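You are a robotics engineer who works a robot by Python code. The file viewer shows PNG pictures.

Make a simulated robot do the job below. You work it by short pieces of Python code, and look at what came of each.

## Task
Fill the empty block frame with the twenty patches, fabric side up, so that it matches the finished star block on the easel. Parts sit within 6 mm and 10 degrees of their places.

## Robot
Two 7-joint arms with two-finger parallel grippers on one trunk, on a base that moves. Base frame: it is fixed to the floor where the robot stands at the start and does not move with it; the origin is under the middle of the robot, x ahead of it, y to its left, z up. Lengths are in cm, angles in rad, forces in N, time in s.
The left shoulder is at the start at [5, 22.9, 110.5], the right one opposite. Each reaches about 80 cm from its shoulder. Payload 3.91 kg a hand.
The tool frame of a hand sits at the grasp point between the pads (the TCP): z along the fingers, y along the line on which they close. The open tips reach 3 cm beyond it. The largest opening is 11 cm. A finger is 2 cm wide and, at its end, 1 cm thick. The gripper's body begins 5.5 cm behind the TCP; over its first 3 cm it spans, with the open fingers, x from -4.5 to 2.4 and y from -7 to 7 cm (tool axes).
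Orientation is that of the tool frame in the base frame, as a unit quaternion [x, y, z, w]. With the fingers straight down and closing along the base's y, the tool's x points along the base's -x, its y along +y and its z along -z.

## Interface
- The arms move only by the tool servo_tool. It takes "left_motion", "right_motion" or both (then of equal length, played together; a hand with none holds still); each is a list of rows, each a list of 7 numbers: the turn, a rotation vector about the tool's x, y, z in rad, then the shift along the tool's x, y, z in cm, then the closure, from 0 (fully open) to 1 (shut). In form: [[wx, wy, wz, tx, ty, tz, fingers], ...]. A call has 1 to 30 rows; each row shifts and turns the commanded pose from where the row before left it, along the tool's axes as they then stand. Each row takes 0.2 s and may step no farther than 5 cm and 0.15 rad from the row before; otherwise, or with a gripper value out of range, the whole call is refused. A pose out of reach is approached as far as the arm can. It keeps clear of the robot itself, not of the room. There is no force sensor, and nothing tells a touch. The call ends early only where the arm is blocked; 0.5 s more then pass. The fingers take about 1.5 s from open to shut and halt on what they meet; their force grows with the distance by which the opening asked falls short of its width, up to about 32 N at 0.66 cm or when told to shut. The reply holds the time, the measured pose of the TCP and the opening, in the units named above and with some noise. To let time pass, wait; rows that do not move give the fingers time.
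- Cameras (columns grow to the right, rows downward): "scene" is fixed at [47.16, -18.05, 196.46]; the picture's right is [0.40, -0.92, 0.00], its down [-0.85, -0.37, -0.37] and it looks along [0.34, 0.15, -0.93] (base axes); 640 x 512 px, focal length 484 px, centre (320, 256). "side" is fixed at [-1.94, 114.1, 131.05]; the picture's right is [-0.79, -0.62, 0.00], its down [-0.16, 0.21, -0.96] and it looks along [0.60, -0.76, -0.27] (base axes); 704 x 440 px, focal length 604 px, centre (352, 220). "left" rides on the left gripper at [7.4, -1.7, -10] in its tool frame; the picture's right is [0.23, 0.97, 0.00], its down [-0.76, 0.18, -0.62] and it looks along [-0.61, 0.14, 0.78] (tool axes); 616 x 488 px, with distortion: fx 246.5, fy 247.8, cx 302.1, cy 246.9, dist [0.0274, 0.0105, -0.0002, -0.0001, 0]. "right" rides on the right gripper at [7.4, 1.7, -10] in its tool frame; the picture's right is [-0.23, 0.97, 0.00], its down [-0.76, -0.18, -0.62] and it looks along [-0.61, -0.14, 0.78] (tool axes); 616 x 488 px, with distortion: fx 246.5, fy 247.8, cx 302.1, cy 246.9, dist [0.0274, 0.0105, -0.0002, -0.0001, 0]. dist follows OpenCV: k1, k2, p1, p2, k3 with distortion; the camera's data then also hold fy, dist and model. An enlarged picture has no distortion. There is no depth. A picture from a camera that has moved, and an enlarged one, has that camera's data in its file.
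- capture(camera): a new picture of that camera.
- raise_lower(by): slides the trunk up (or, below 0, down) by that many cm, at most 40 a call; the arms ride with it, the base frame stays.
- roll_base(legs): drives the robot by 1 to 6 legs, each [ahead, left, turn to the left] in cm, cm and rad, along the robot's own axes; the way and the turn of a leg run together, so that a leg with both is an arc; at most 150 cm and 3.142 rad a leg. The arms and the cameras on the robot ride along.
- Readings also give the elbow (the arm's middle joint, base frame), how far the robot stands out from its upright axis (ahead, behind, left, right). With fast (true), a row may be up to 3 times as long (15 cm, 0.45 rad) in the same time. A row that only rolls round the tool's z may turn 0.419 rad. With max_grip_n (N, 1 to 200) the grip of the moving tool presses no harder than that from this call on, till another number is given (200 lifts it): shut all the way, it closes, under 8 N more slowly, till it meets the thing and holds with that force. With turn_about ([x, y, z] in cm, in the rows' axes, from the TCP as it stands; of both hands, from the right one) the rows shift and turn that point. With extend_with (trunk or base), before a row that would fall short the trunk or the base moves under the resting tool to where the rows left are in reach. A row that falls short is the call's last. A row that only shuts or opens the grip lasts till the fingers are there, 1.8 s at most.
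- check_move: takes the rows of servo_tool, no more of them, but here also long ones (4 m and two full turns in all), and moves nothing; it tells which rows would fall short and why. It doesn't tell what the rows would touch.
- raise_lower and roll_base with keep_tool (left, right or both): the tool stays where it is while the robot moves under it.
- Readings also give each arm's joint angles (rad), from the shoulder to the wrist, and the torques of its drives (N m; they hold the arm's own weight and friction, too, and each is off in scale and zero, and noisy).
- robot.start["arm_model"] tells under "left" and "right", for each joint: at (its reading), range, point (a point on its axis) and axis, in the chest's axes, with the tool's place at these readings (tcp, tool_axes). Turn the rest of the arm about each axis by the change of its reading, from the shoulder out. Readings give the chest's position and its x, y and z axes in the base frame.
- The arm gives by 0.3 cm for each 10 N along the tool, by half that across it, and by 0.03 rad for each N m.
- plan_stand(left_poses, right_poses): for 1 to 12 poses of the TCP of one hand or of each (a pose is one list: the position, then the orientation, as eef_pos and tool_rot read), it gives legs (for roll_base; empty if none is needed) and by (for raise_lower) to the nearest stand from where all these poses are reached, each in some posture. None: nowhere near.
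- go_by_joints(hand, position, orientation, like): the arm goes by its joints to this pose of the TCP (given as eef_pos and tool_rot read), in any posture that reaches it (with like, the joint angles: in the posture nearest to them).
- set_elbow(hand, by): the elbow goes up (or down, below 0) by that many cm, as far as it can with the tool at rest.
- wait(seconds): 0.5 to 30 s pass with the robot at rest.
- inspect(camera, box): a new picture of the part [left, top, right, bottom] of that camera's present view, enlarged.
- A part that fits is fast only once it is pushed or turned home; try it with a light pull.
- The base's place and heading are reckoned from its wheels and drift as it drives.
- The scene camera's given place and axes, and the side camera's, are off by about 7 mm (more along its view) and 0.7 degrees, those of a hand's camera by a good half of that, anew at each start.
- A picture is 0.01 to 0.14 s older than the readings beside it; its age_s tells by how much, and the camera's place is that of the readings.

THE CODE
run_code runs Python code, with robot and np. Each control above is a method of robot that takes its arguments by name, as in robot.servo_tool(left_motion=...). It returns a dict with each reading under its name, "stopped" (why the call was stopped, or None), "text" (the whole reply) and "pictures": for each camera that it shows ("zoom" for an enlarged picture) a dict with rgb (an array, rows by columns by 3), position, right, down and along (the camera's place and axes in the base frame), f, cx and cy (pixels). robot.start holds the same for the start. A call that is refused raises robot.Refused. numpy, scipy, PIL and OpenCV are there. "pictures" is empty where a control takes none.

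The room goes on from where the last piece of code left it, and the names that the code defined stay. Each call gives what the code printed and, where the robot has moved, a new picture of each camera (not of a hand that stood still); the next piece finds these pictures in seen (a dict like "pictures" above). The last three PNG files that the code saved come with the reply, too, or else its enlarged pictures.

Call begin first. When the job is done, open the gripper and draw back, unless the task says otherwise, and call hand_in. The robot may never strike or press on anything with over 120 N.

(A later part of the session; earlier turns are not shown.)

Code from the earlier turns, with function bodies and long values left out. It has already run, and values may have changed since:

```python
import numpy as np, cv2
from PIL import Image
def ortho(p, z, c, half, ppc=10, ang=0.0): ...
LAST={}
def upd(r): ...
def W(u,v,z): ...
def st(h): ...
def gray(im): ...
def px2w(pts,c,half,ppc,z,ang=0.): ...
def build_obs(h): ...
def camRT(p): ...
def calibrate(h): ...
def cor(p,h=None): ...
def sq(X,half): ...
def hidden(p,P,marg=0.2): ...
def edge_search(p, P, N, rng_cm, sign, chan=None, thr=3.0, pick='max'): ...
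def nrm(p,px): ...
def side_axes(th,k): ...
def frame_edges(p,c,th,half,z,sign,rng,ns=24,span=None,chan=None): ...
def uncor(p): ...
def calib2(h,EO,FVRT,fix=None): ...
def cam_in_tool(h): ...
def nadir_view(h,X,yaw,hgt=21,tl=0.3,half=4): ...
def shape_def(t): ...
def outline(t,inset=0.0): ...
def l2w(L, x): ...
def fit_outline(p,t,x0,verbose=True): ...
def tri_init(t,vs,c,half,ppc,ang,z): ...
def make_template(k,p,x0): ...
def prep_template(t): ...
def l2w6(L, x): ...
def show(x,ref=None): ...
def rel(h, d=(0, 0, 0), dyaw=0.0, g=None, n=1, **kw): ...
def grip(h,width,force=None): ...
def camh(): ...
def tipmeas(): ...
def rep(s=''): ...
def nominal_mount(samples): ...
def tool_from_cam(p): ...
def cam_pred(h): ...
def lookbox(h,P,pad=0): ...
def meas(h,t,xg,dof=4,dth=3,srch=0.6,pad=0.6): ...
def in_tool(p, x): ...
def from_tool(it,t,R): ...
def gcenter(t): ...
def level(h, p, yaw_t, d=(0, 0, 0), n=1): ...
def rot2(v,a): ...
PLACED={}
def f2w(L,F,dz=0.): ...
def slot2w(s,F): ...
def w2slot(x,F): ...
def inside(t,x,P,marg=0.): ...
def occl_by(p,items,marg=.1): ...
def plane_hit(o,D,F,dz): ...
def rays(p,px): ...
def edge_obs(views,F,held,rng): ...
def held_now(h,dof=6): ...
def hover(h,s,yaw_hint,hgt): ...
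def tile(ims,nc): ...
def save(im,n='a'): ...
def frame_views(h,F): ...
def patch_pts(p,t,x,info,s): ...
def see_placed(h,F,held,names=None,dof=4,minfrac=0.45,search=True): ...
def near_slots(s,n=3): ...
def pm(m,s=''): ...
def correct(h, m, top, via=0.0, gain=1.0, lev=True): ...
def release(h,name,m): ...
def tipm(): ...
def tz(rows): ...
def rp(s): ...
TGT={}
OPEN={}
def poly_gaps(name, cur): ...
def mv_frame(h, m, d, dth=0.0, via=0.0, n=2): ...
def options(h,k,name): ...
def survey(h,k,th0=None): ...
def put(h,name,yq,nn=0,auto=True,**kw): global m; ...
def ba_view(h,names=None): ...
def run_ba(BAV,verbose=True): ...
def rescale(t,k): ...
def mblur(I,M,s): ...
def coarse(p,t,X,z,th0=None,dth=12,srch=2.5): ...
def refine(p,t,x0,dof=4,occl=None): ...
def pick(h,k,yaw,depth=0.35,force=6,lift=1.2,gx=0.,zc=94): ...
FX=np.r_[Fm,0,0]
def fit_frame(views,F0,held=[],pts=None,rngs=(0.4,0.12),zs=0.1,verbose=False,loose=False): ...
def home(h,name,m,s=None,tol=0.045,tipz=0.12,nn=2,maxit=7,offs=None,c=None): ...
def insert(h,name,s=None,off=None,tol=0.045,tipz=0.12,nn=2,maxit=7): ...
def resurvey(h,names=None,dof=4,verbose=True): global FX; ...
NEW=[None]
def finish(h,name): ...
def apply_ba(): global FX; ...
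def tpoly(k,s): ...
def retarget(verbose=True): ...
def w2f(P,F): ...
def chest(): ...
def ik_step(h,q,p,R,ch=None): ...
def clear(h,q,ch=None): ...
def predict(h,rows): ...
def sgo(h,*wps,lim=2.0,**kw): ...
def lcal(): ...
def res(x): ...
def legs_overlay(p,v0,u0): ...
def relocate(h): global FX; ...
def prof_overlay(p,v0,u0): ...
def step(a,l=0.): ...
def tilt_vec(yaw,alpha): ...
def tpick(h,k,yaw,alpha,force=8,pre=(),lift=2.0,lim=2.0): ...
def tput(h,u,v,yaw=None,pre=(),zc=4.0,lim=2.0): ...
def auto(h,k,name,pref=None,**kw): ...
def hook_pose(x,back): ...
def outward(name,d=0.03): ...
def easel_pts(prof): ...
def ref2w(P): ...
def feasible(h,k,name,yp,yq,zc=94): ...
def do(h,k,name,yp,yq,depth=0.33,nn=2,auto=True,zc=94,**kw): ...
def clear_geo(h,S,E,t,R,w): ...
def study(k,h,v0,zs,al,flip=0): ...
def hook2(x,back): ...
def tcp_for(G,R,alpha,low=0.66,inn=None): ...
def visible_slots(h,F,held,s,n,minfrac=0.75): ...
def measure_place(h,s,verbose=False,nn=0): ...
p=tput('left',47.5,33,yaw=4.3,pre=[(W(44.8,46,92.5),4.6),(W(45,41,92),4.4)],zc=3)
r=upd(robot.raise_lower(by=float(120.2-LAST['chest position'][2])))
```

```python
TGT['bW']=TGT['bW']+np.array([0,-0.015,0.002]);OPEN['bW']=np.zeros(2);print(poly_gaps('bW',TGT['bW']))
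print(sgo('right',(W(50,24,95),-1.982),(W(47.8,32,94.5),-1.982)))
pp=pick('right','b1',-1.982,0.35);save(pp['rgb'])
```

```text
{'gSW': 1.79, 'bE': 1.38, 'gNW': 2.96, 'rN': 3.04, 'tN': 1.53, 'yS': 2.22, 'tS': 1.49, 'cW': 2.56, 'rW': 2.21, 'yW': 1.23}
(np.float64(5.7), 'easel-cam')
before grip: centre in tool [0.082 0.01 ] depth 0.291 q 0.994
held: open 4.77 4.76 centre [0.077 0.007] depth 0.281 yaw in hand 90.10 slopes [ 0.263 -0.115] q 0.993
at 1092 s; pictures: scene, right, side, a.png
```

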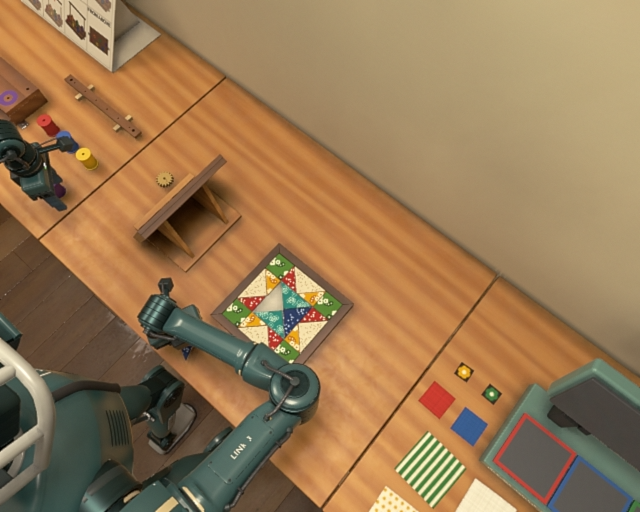

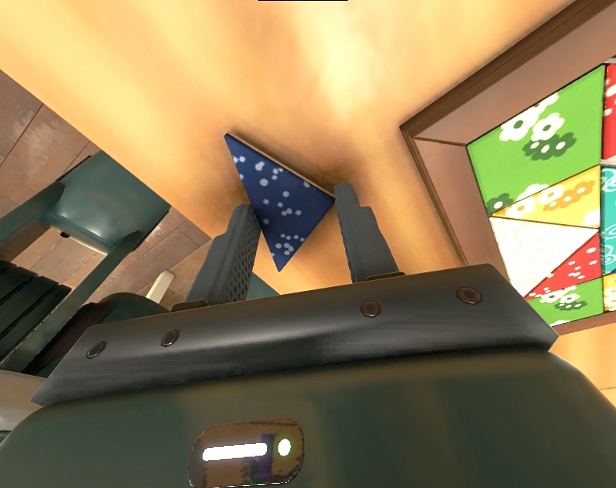

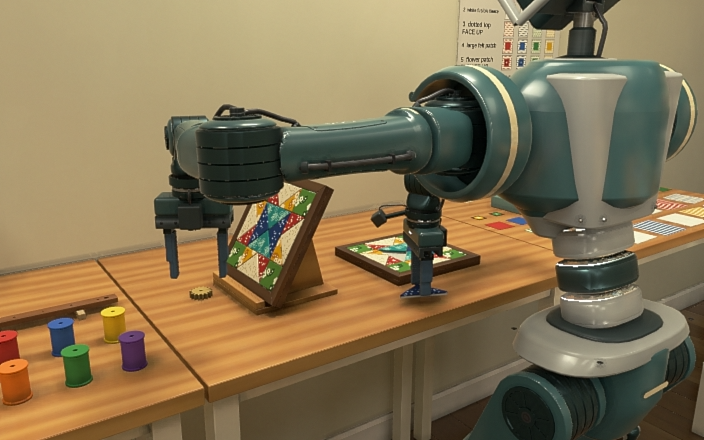

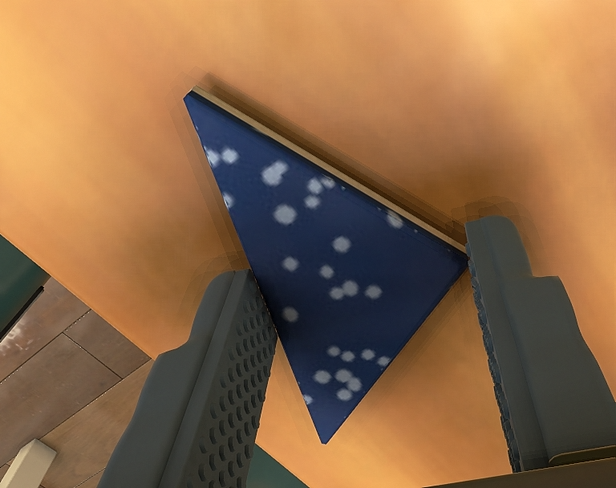

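```python
rel('right',(0,0,4),n=3)
print(sgo('right',(W(50,24,93.3),-1.982),(W(62,23,93.3),-3.138)))
h='right';name='bW';s=TGT[name]
hover(h,s,-3.138,1.5)
m=measure_place(h,s,True,4);pm(m,'start')
correct(h,m,1.25)
c=np.zeros(4);offs=[]
def note(tag):
    m=measure_place(h,s,False,4);offs.append(np.r_[m['cur'][:2],m['tip'],s[2]-m['e'][2]]-c);pm(m,tag);print('   ',poly_gaps(name,m['cur']));return m
def aim(m,xy,z,via=0.,k=6):
    global c
    d=np.r_[xy,z,s[2]]-np.mean(offs[-k:],0)-c
    if abs(m['e'][2])<0.004: d[3]=0
    mv_frame(h,m,d[:3],d[3],via);c=c+d
m=note('hover')
for i in range(3):
    aim(m,s[:2],1.08-m['depth'],via=.15);m=note('hover')
print(np.array(offs).round(3));save(m['p']['rgb'])
```

```text
(np.float64(13.8), 'easel-cam')
frame [u 66.884 v 20.934 th 0.15 z 86.233 sl 0.0 -0.0] sd [0.116 0.037 0.005] oW:38(0.000) oE:31(0.001) 
   nb {'tN': ([-0.106, 0.003, 0.0, -0.003], 1.0), 'bE': ([-0.092, 0.009, 0.001, 0.028], 1.0), 'rN': ([-0.074, 0.015, 0.0, 0.007], 1.0), 'gNW': ([-0.108, 0.003, 0.0, 0.006], 1.0)}
frame [u 66.783 v 20.939 th 0.16 z 86.233 sl 0.0 -0.0] sd [0.005 0.005 0.004] oW:38(-0.002) oE:31(-0.001) pts 16 rms 0.011
start err mm -0.00 0.10 deg -0.07 | top 1.861 tip 1.578 (min 1.571) depth 0.283 slopes -0.1 0.1
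hover err mm 0.72 -0.86 deg -0.11 | top 1.311 tip 1.028 (min 1.023) depth 0.282 slopes -0.2 0.0
    {'gSW': 1.04, 'bE': 2.46, 'gNW': 3.71, 'rN': 3.8, 'tN': 2.73, 'yS': 1.47, 'tS': 1.51, 'cW': 1.7, 'rW': 1.43, 'yW': 0.3}
hover err mm 0.07 1.75 deg -0.09 | top 1.057 tip 0.773 (min 0.768) depth 0.284 slopes -0.2 0.1
    {'gSW': 3.49, 'bE': 0.16, 'gNW': 3.81, 'rN': 3.14, 'tN': 0.43, 'yS': 2.13, 'tS': 0.14, 'cW': 4.31, 'rW': 4.03, 'yW': 2.92}
hover err mm -0.06 0.19 deg -0.11 | top 1.071 tip 0.788 (min 0.783) depth 0.283 slopes -0.2 0.0
    {'gSW': 1.95, 'bE': 1.16, 'gNW': 2.94, 'rN': 3.02, 'tN': 1.45, 'yS': 2.24, 'tS': 1.31, 'cW': 2.75, 'rW': 2.49, 'yW': 1.35}
hover err mm -0.12 0.14 deg -0.08 | top 1.074 tip 0.790 (min 0.786) depth 0.283 slopes -0.2 0.0
    {'gSW': 1.88, 'bE': 1.17, 'gNW': 2.88, 'rN': 2.96, 'tN': 1.42, 'yS': 2.31, 'tS': 1.41, 'cW': 2.7, 'rW': 2.42, 'yW': 1.32}
[[-0.139  2.944  1.028 -1.567]
 [-0.146  2.769  1.003 -1.567]
 [-0.137  2.838  1.008 -1.567]
 [-0.129  2.837  1.006 -1.567]]
at 1103 s; pictures: scene, right, side, a.png
```

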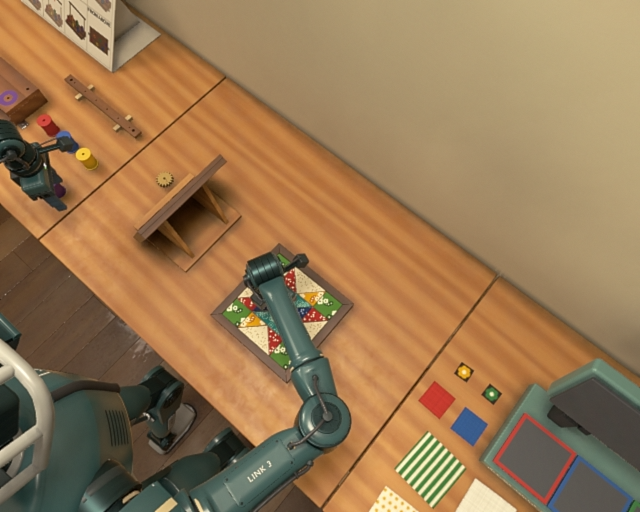

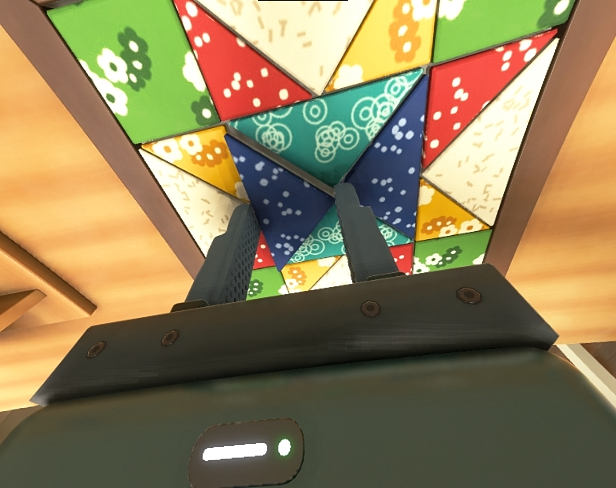

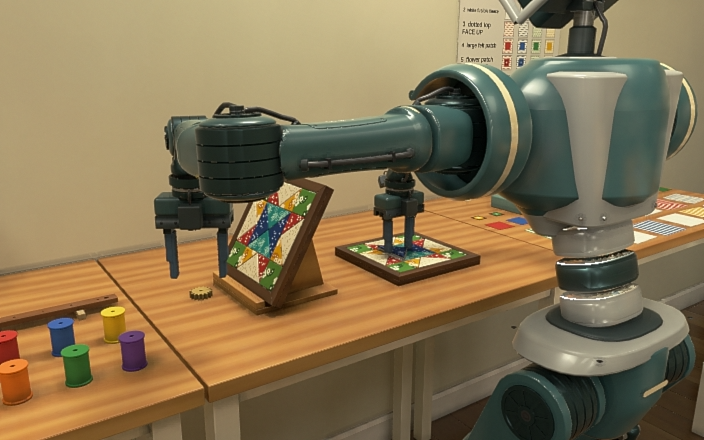

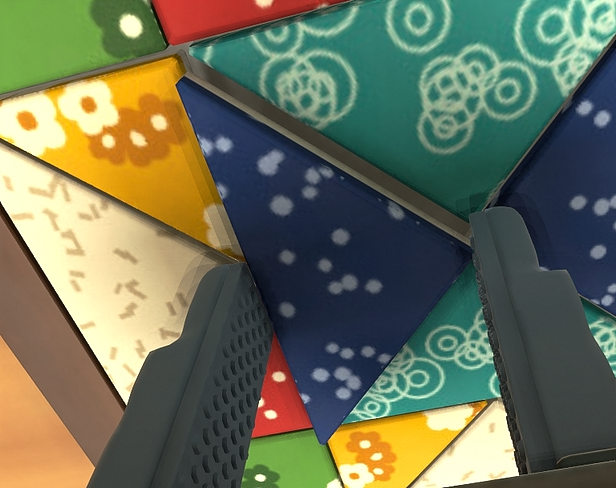

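```python
d0=m['depth'];sl0=m['sl']
aim(m,s[:2],0.68-m['depth']);m=note('entry')
ok=abs(m['depth']-d0)<0.07 and np.abs(m['sl']-sl0).max()<2.5
if ok:
    aim(m,s[:2],0.13);m=note('in   ')
save(m['p']['rgb'])
```

```text
entry err mm 0.09 0.15 deg -0.06 | top 0.678 tip 0.392 (min 0.386) depth 0.285 slopes -0.2 0.1
    {'gSW': 1.88, 'bE': 1.31, 'gNW': 3.07, 'rN': 3.15, 'tN': 1.54, 'yS': 2.12, 'tS': 1.27, 'cW': 2.71, 'rW': 2.41, 'yW': 1.35}
in    err mm 0.05 0.07 deg -0.07 | top 0.423 tip 0.138 (min 0.132) depth 0.285 slopes -0.1 0.1
    {'gSW': 1.79, 'bE': 1.34, 'gNW': 3.03, 'rN': 3.11, 'tN': 1.57, 'yS': 2.15, 'tS': 1.36, 'cW': 2.63, 'rW': 2.33, 'yW': 1.26}
at 1104 s; pictures: scene, right, side, a.png
```

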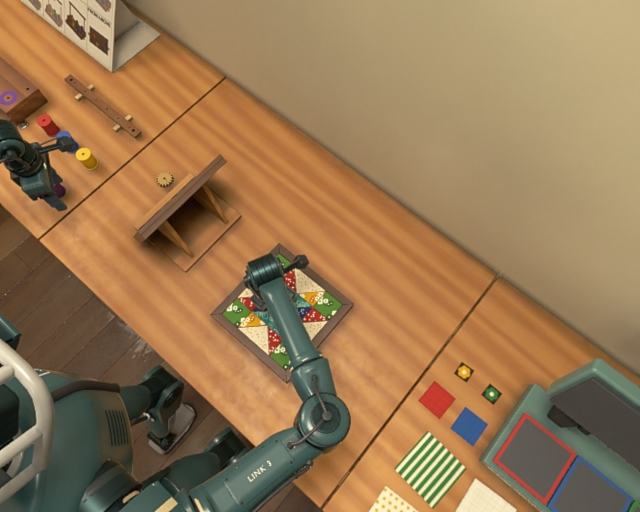

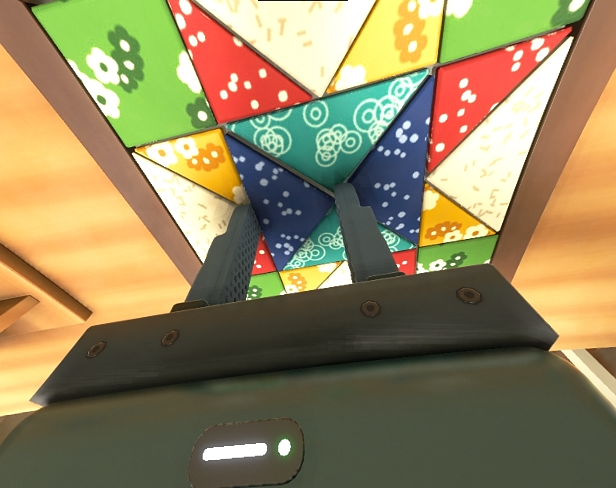

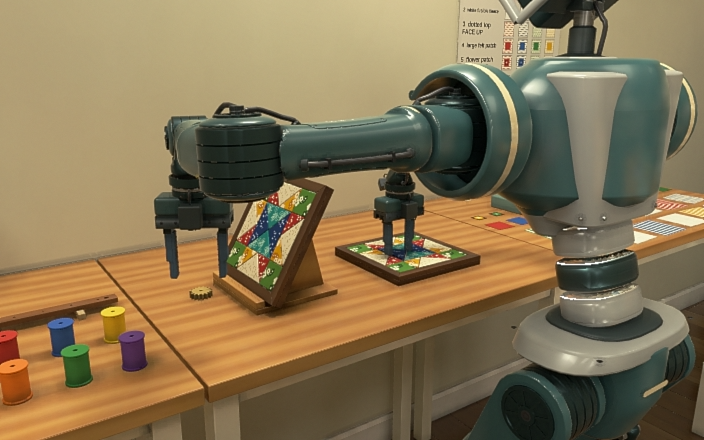

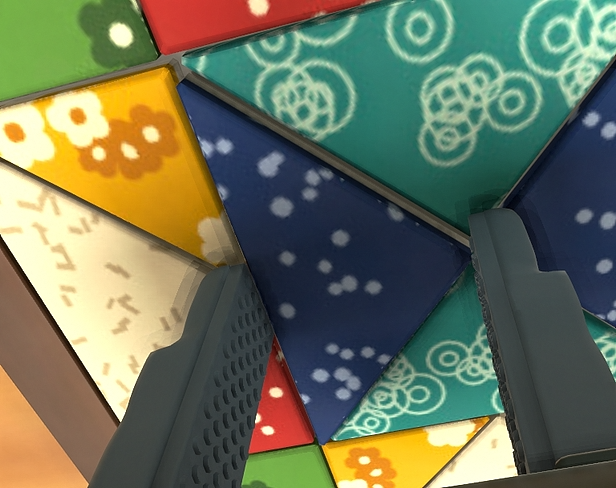

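```python
finish('right','bW')
```

```text
frame [u 66.885 v 20.924 th 0.25 z 86.238 sl 0.0 -0.0] sd [0.117 0.036 0.006] oW:49(0.000) oE:32(-0.001) 
frame [u 66.927 v 20.919 th 0.25 z 86.237 sl 0.1 0.0] sd [0.004 0.004 0.005] oW:49(0.002) oE:32(-0.001) pts 16 rms 0.002
bW   off mm -0.76 -0.72 deg  0.20 | top 0.026 | moved -0.04  0.06  0.02 | q 0.994 vis 1.00 slopes [-0.  0.] 
tS   off mm -0.97 -1.26 deg  0.11 | top -0.020 | moved  0.02 -0.01  0.01 | q 0.995 vis 1.00 slopes [-0.1  0. ] 
tN   off mm  1.05 -0.24 deg  0.44 | top -0.007 | moved -0.02 -0.00 -0.01 | q 0.999 vis 1.00 slopes [ 0.3 -0.2] 
yW   off mm -0.30 -0.30 deg  0.20 | top 0.044 | moved -0.01 -0.01  0.05 | q 0.997 vis 1.00 slopes [ 0.3 -0.1] 
rW   off mm -0.57  0.54 deg  0.33 | top -0.004 | moved  0.02 -0.04 -0.01 | q 0.999 vis 1.00 slopes [ 0.  -0.1]
at 1107 s; pictures: scene, right, side, a.png
```

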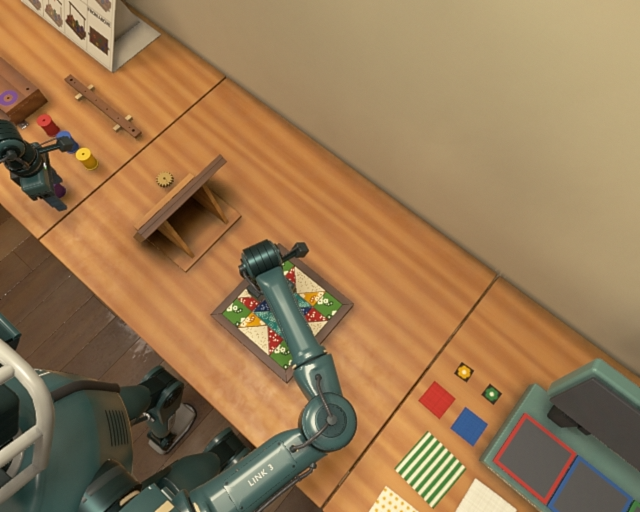

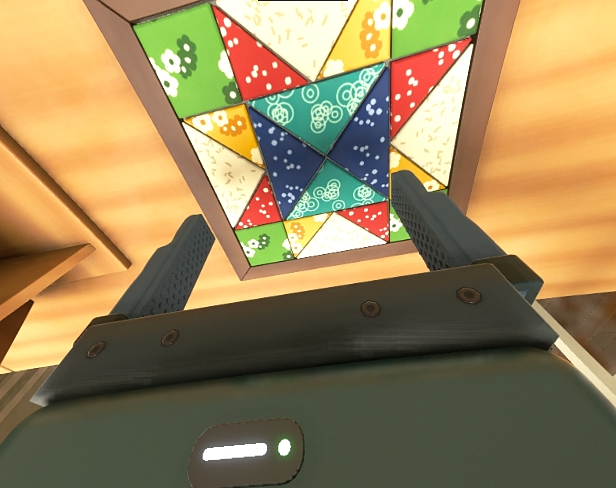

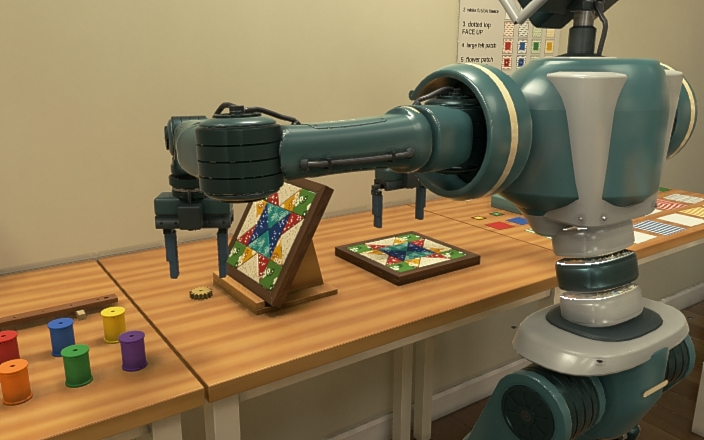

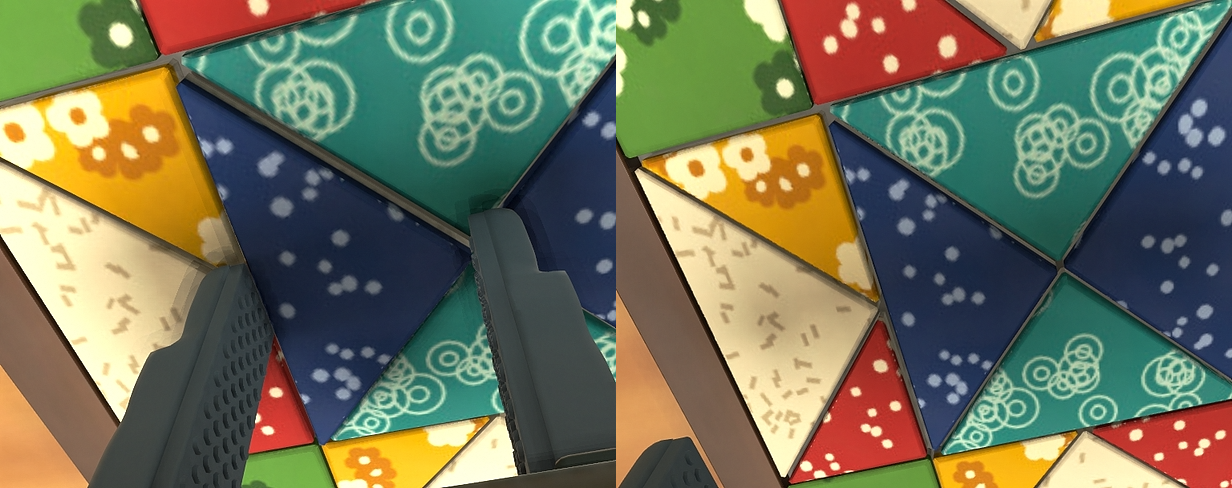

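```python
print(sgo('right',(W(70,21,99),-3.138)))
NEW[0]=None
sp,F,vs=resurvey('right',None,dof=6)
print(len(sp),[k for k in PLACED if k not in sp])
import os;print([f for f in os.listdir('.') if 'model' in f],os.getcwd())
```

```text
(np.float64(17.3), 'easel-body')
frame [u 66.861 v 21.063 th 0.06 z 86.321 sl -0.0 0.0] sd [0.005 0.008 0.007] oN:55(-0.000) oW:54(0.000) oE:32(0.000) 
gNE  off mm  0.39 -0.53 deg -0.04 | top 0.000 | moved -0.11 -0.00  0.02 | q 0.999 vis 1.00 slopes [0.1 0.1] 
gSE  off mm -0.46 -0.27 deg -0.11 | top -0.020 | moved -0.04 -0.04 -0.08 | q 0.998 vis 0.74 slopes [0.  0.1] 
cE   off mm -0.79  0.09 deg -0.20 | top -0.018 | moved -0.04 -0.06 -0.02 | q 0.996 vis 0.62 slopes [-0.  0.] 
gSW  off mm -0.56 -0.12 deg -0.13 | top 0.002 | moved -0.20 -0.11 -0.04 | q 0.998 vis 1.00 slopes [0.  0.1] 
yE   off mm -0.88 -0.12 deg  0.28 | top -0.005 | moved -0.02  0.01  0.06 | q 0.997 vis 0.78 slopes [-0.  0.] 
rE   off mm  0.14 -0.60 deg  0.14 | top 0.005 | moved -0.15 -0.00  0.02 | q 0.999 vis 1.00 slopes [-0.   0.1] 
bE   off mm  0.05 -0.39 deg -0.03 | top 0.005 | moved -0.33 -0.01 -0.01 | q 0.999 vis 1.00 slopes [0.  0.1] 
gNW  off mm -0.39  0.74 deg  0.33 | top 0.008 | moved -0.36 -0.05 -0.03 | q 0.998 vis 1.00 slopes [-0.1  0.1] 
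cS   off mm -0.80  0.07 deg  0.07 | top -0.033 | moved  0.04 -0.18 -0.02 | q 0.987 vis 1.00 slopes [0.1 0.1] 
cN   off mm -0.31  0.11 deg  0.51 | top -0.011 | moved -0.10  0.03 -0.02 | q 0.992 vis 1.00 slopes [0.4 0.2] 
rN   off mm  0.19  1.00 deg  0.06 | top 0.007 | moved -0.04  0.07  0.06 | q 0.998 vis 1.00 slopes [0.2 0.3] 
yN   off mm  1.08 -0.46 deg  0.01 | top 0.013 | moved -0.13  0.00 -0.12 | q 0.999 vis 1.00 slopes [-0.4 -0.6] 
rS   off mm -1.07  0.15 deg  0.72 | top -0.023 | moved -0.00 -0.15 -0.06 | q 0.999 vis 1.00 slopes [-0.2  0. ] 
tN   off mm  0.71 -0.27 deg  0.41 | top -0.027 | moved -0.33 -0.03 -0.03 | q 0.999 vis 1.00 slopes [ 0.2 -0.1] 
yS   off mm -0.88  0.07 deg -0.08 | top 0.035 | moved -0.01  0.02  0.08 | q 0.994 vis 1.00 slopes [-0.  -0.1] 
tS   off mm -1.29 -1.26 deg  0.08 | top -0.031 | moved -0.32 -0.01 -0.03 | q 0.996 vis 1.00 slopes [-0.1  0.1] 
cW   off mm -0.09  0.15 deg  0.10 | top -0.021 | moved -0.33 -0.05 -0.06 | q 0.993 vis 1.00 slopes [-0.1 -0.1] 
rW   off mm -0.86  0.47 deg  0.29 | top 0.045 | moved -0.29 -0.07 -0.03 | q 0.998 vis 1.00 slopes [-0.1  0.1] 
yW   off mm -0.60 -0.32 deg  0.12 | top 0.011 | moved -0.30 -0.02 -0.08 | q 0.997 vis 1.00 slopes [ 0.1 -0. ] 
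bW   off mm -1.07 -0.77 deg  0.16 | top 0.023 | moved -0.31 -0.05 -0.04 | q 0.995 vis 1.00 slopes [-0.1  0. ] 
20 []
['model.png'] /workdir/runs/start0
at 1108 s; pictures: scene, right, side, 2544_zoom.png, 2545_zoom.png, 2546_zoom.png
```

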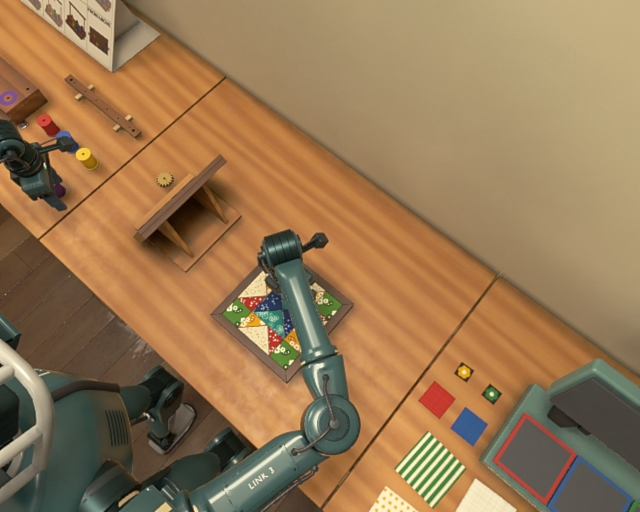

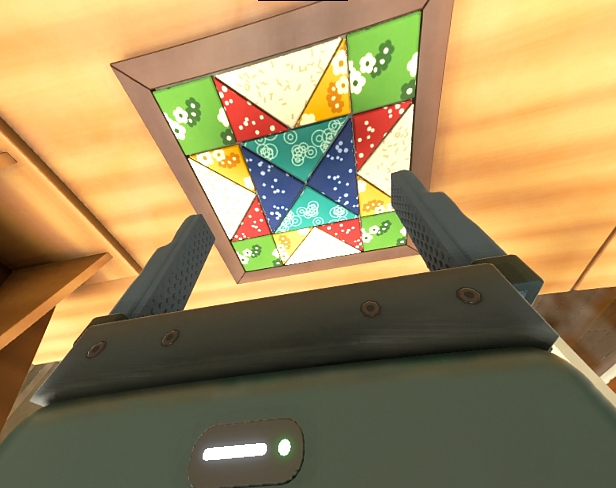

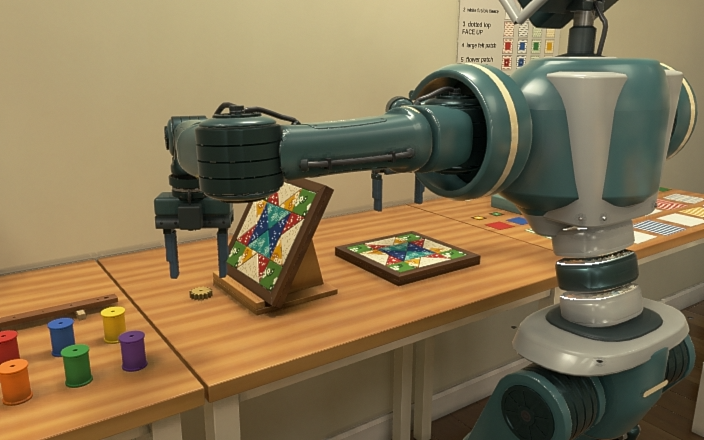

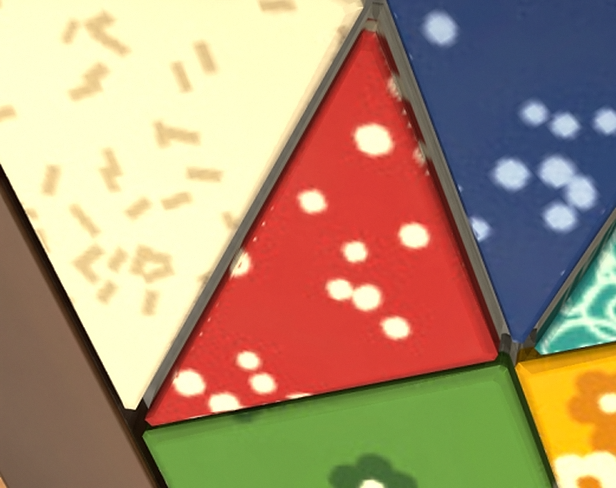

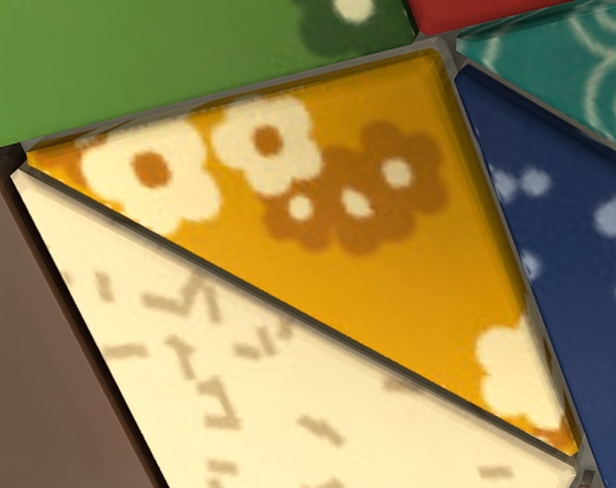

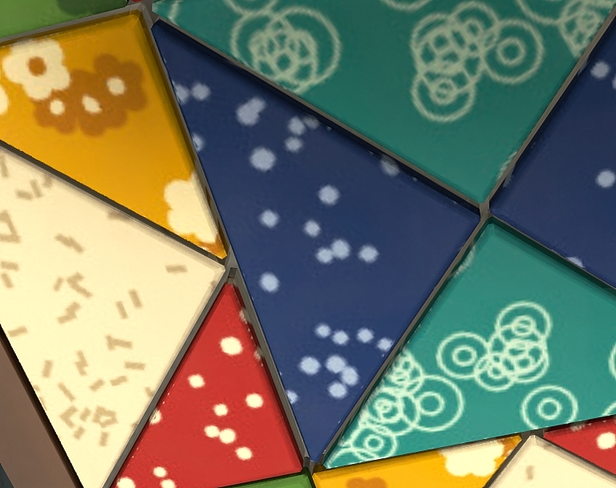

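```python
print(sgo('right',(W(69,20,104),-3.138)))
p=lookbox('right',sq(np.r_[FX[:2],FX[3]],12.5))
o=ortho(p,FX[3],FX[:2],12.5,24,FX[2])
md=np.array(Image.open('model.png').convert('RGB'));md=cv2.resize(md,(int(md.shape[1]*600/md.shape[0]),600))
save(np.hstack([md,o]),'cmp')
grip('left',11)
print(sgo('right',(W(55,5,106),-2.6),(W(46,-8,108),-2.2)))
z=robot.inspect(camera='side',box=[200,150,500,325])['pictures']['zoom']['rgb'];save(z,'b')
print(st('right'),st('left'))
```

```text
(np.float64(19.2), 'easel-body')
(np.float64(42.7), 'easel-cam')
right uvz [ 45.882  -7.699 107.94 ] yaw -2.2011 tilt mrad [ 1.846 -6.052] open 11.01 q [ 1.511  1.649 -1.232  2.384 -1.368  1.754 -0.178] elb [ 23.219 -26.701 121.   ] chest z 120.39
left uvz [51.879 76.003 99.32 ] yaw 2.6033 tilt mrad [ 3.968 -0.485] open 11.0 q [ 1.548  1.651 -1.609  1.904 -1.592  1.51  -0.291] elb [ 22.356  81.254 120.2  ] chest z 120.39
None None
at 1113 s; pictures: scene, right, left, side, cmp.png, b.png
```

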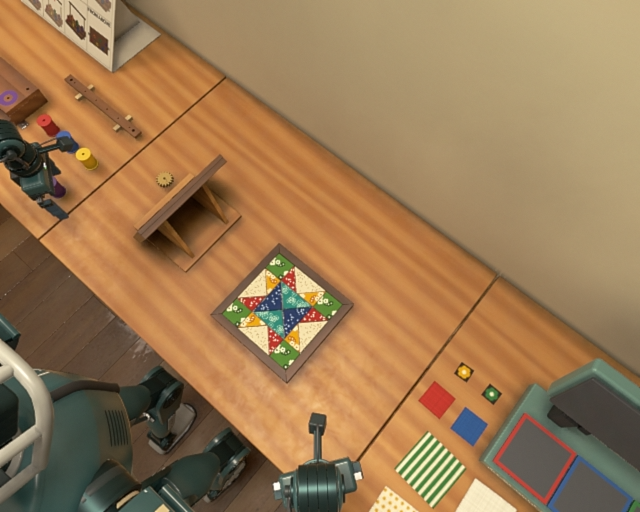

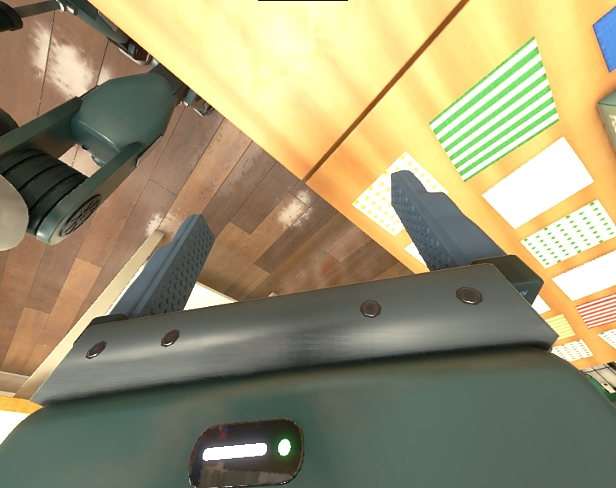

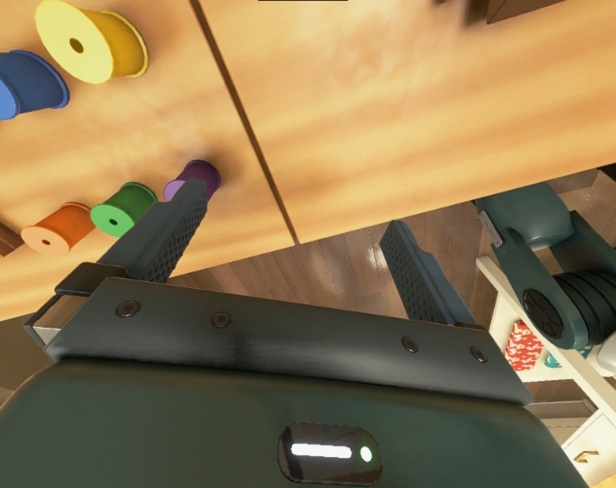

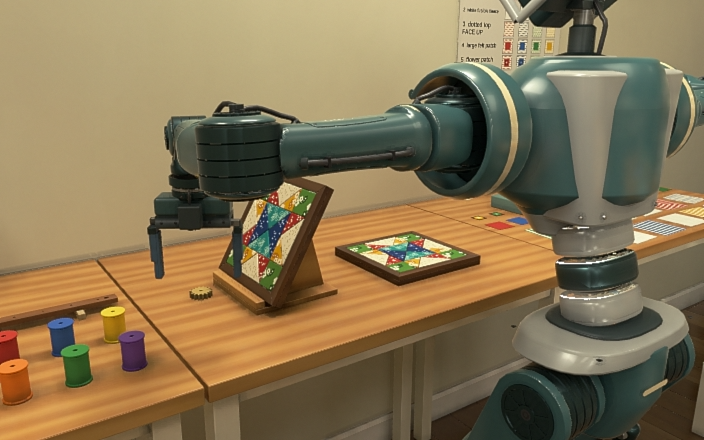

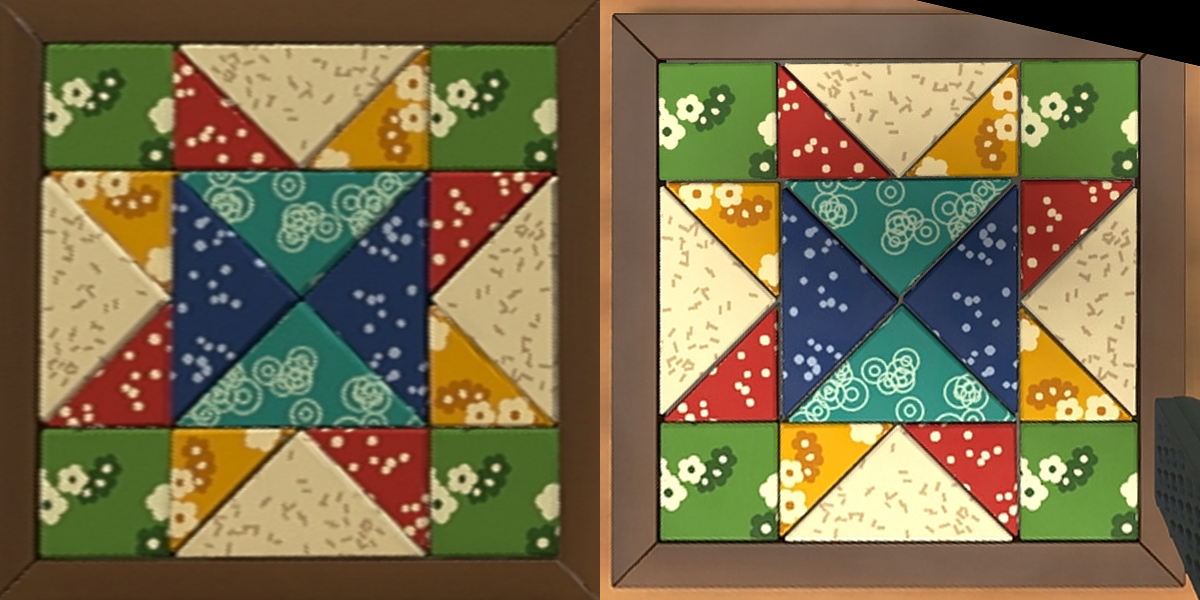

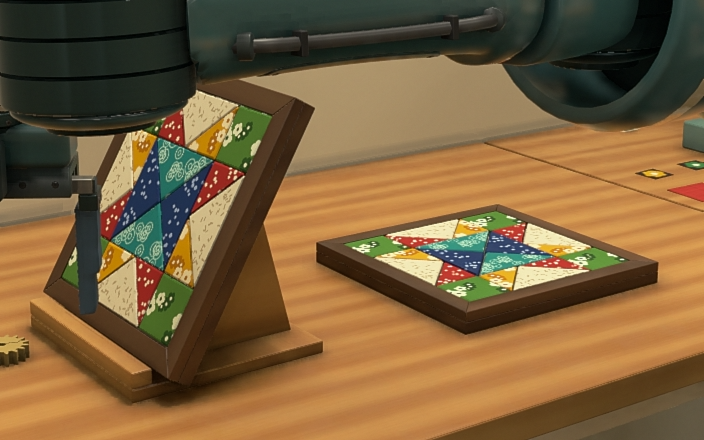

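```python
print(sgo('left',(W(50,76,108),2.6),(W(42,72,109),2.6)))
upd(robot.wait(seconds=2))
a=robot.start['pictures']['scene']['rgb'];b=robot.capture(camera='scene')['pictures']['scene']['rgb']
save(np.hstack([a,b]),'cmp')
d=cv2.absdiff(cv2.GaussianBlur(a,(3,3),0),cv2.GaussianBlur(b,(3,3),0));save(np.clip(d.astype(int)*3,0,255).astype(np.uint8),'b')
```

```text
(np.float64(21.3), 'easel-finger')
at 1116 s; pictures: scene, left, side, cmp.png, b.png
```

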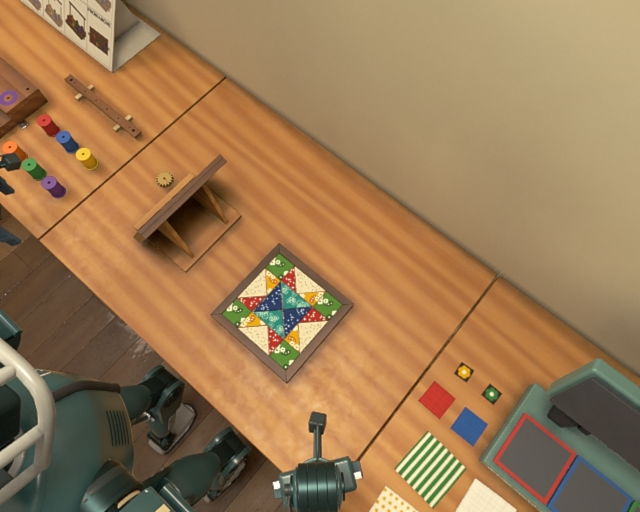

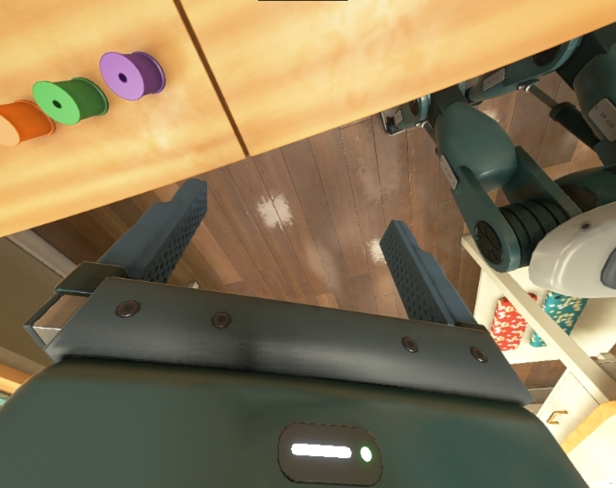

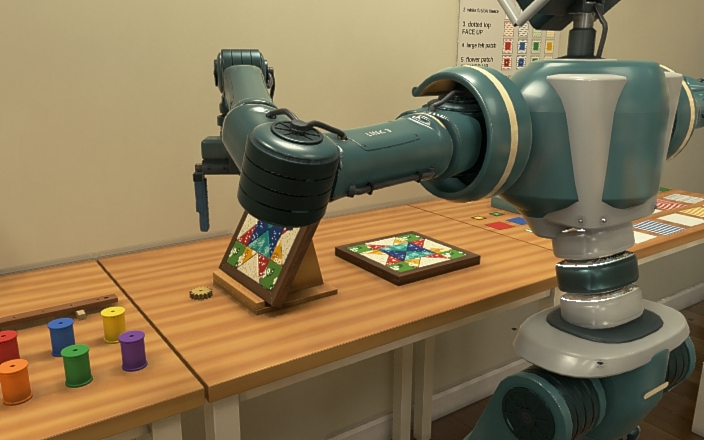

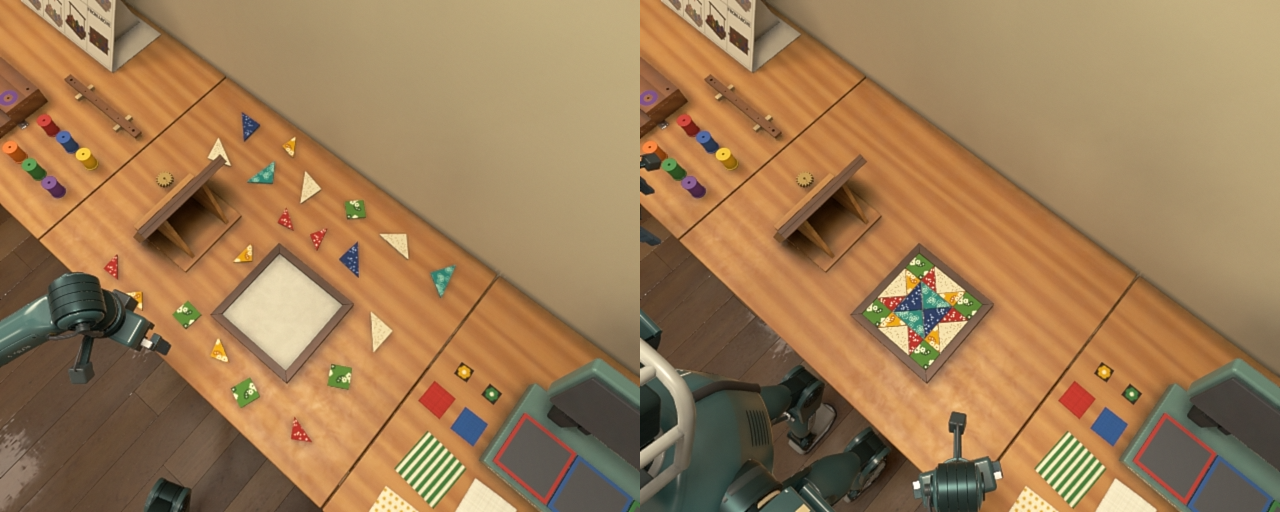

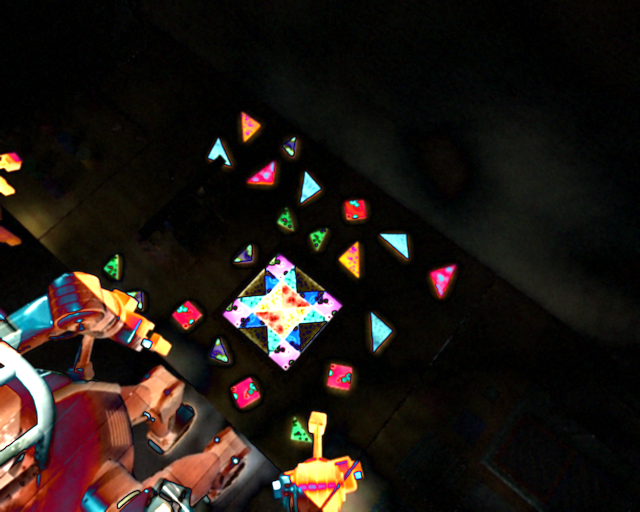

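Request:
hand_in()

```text
Handed in.
```

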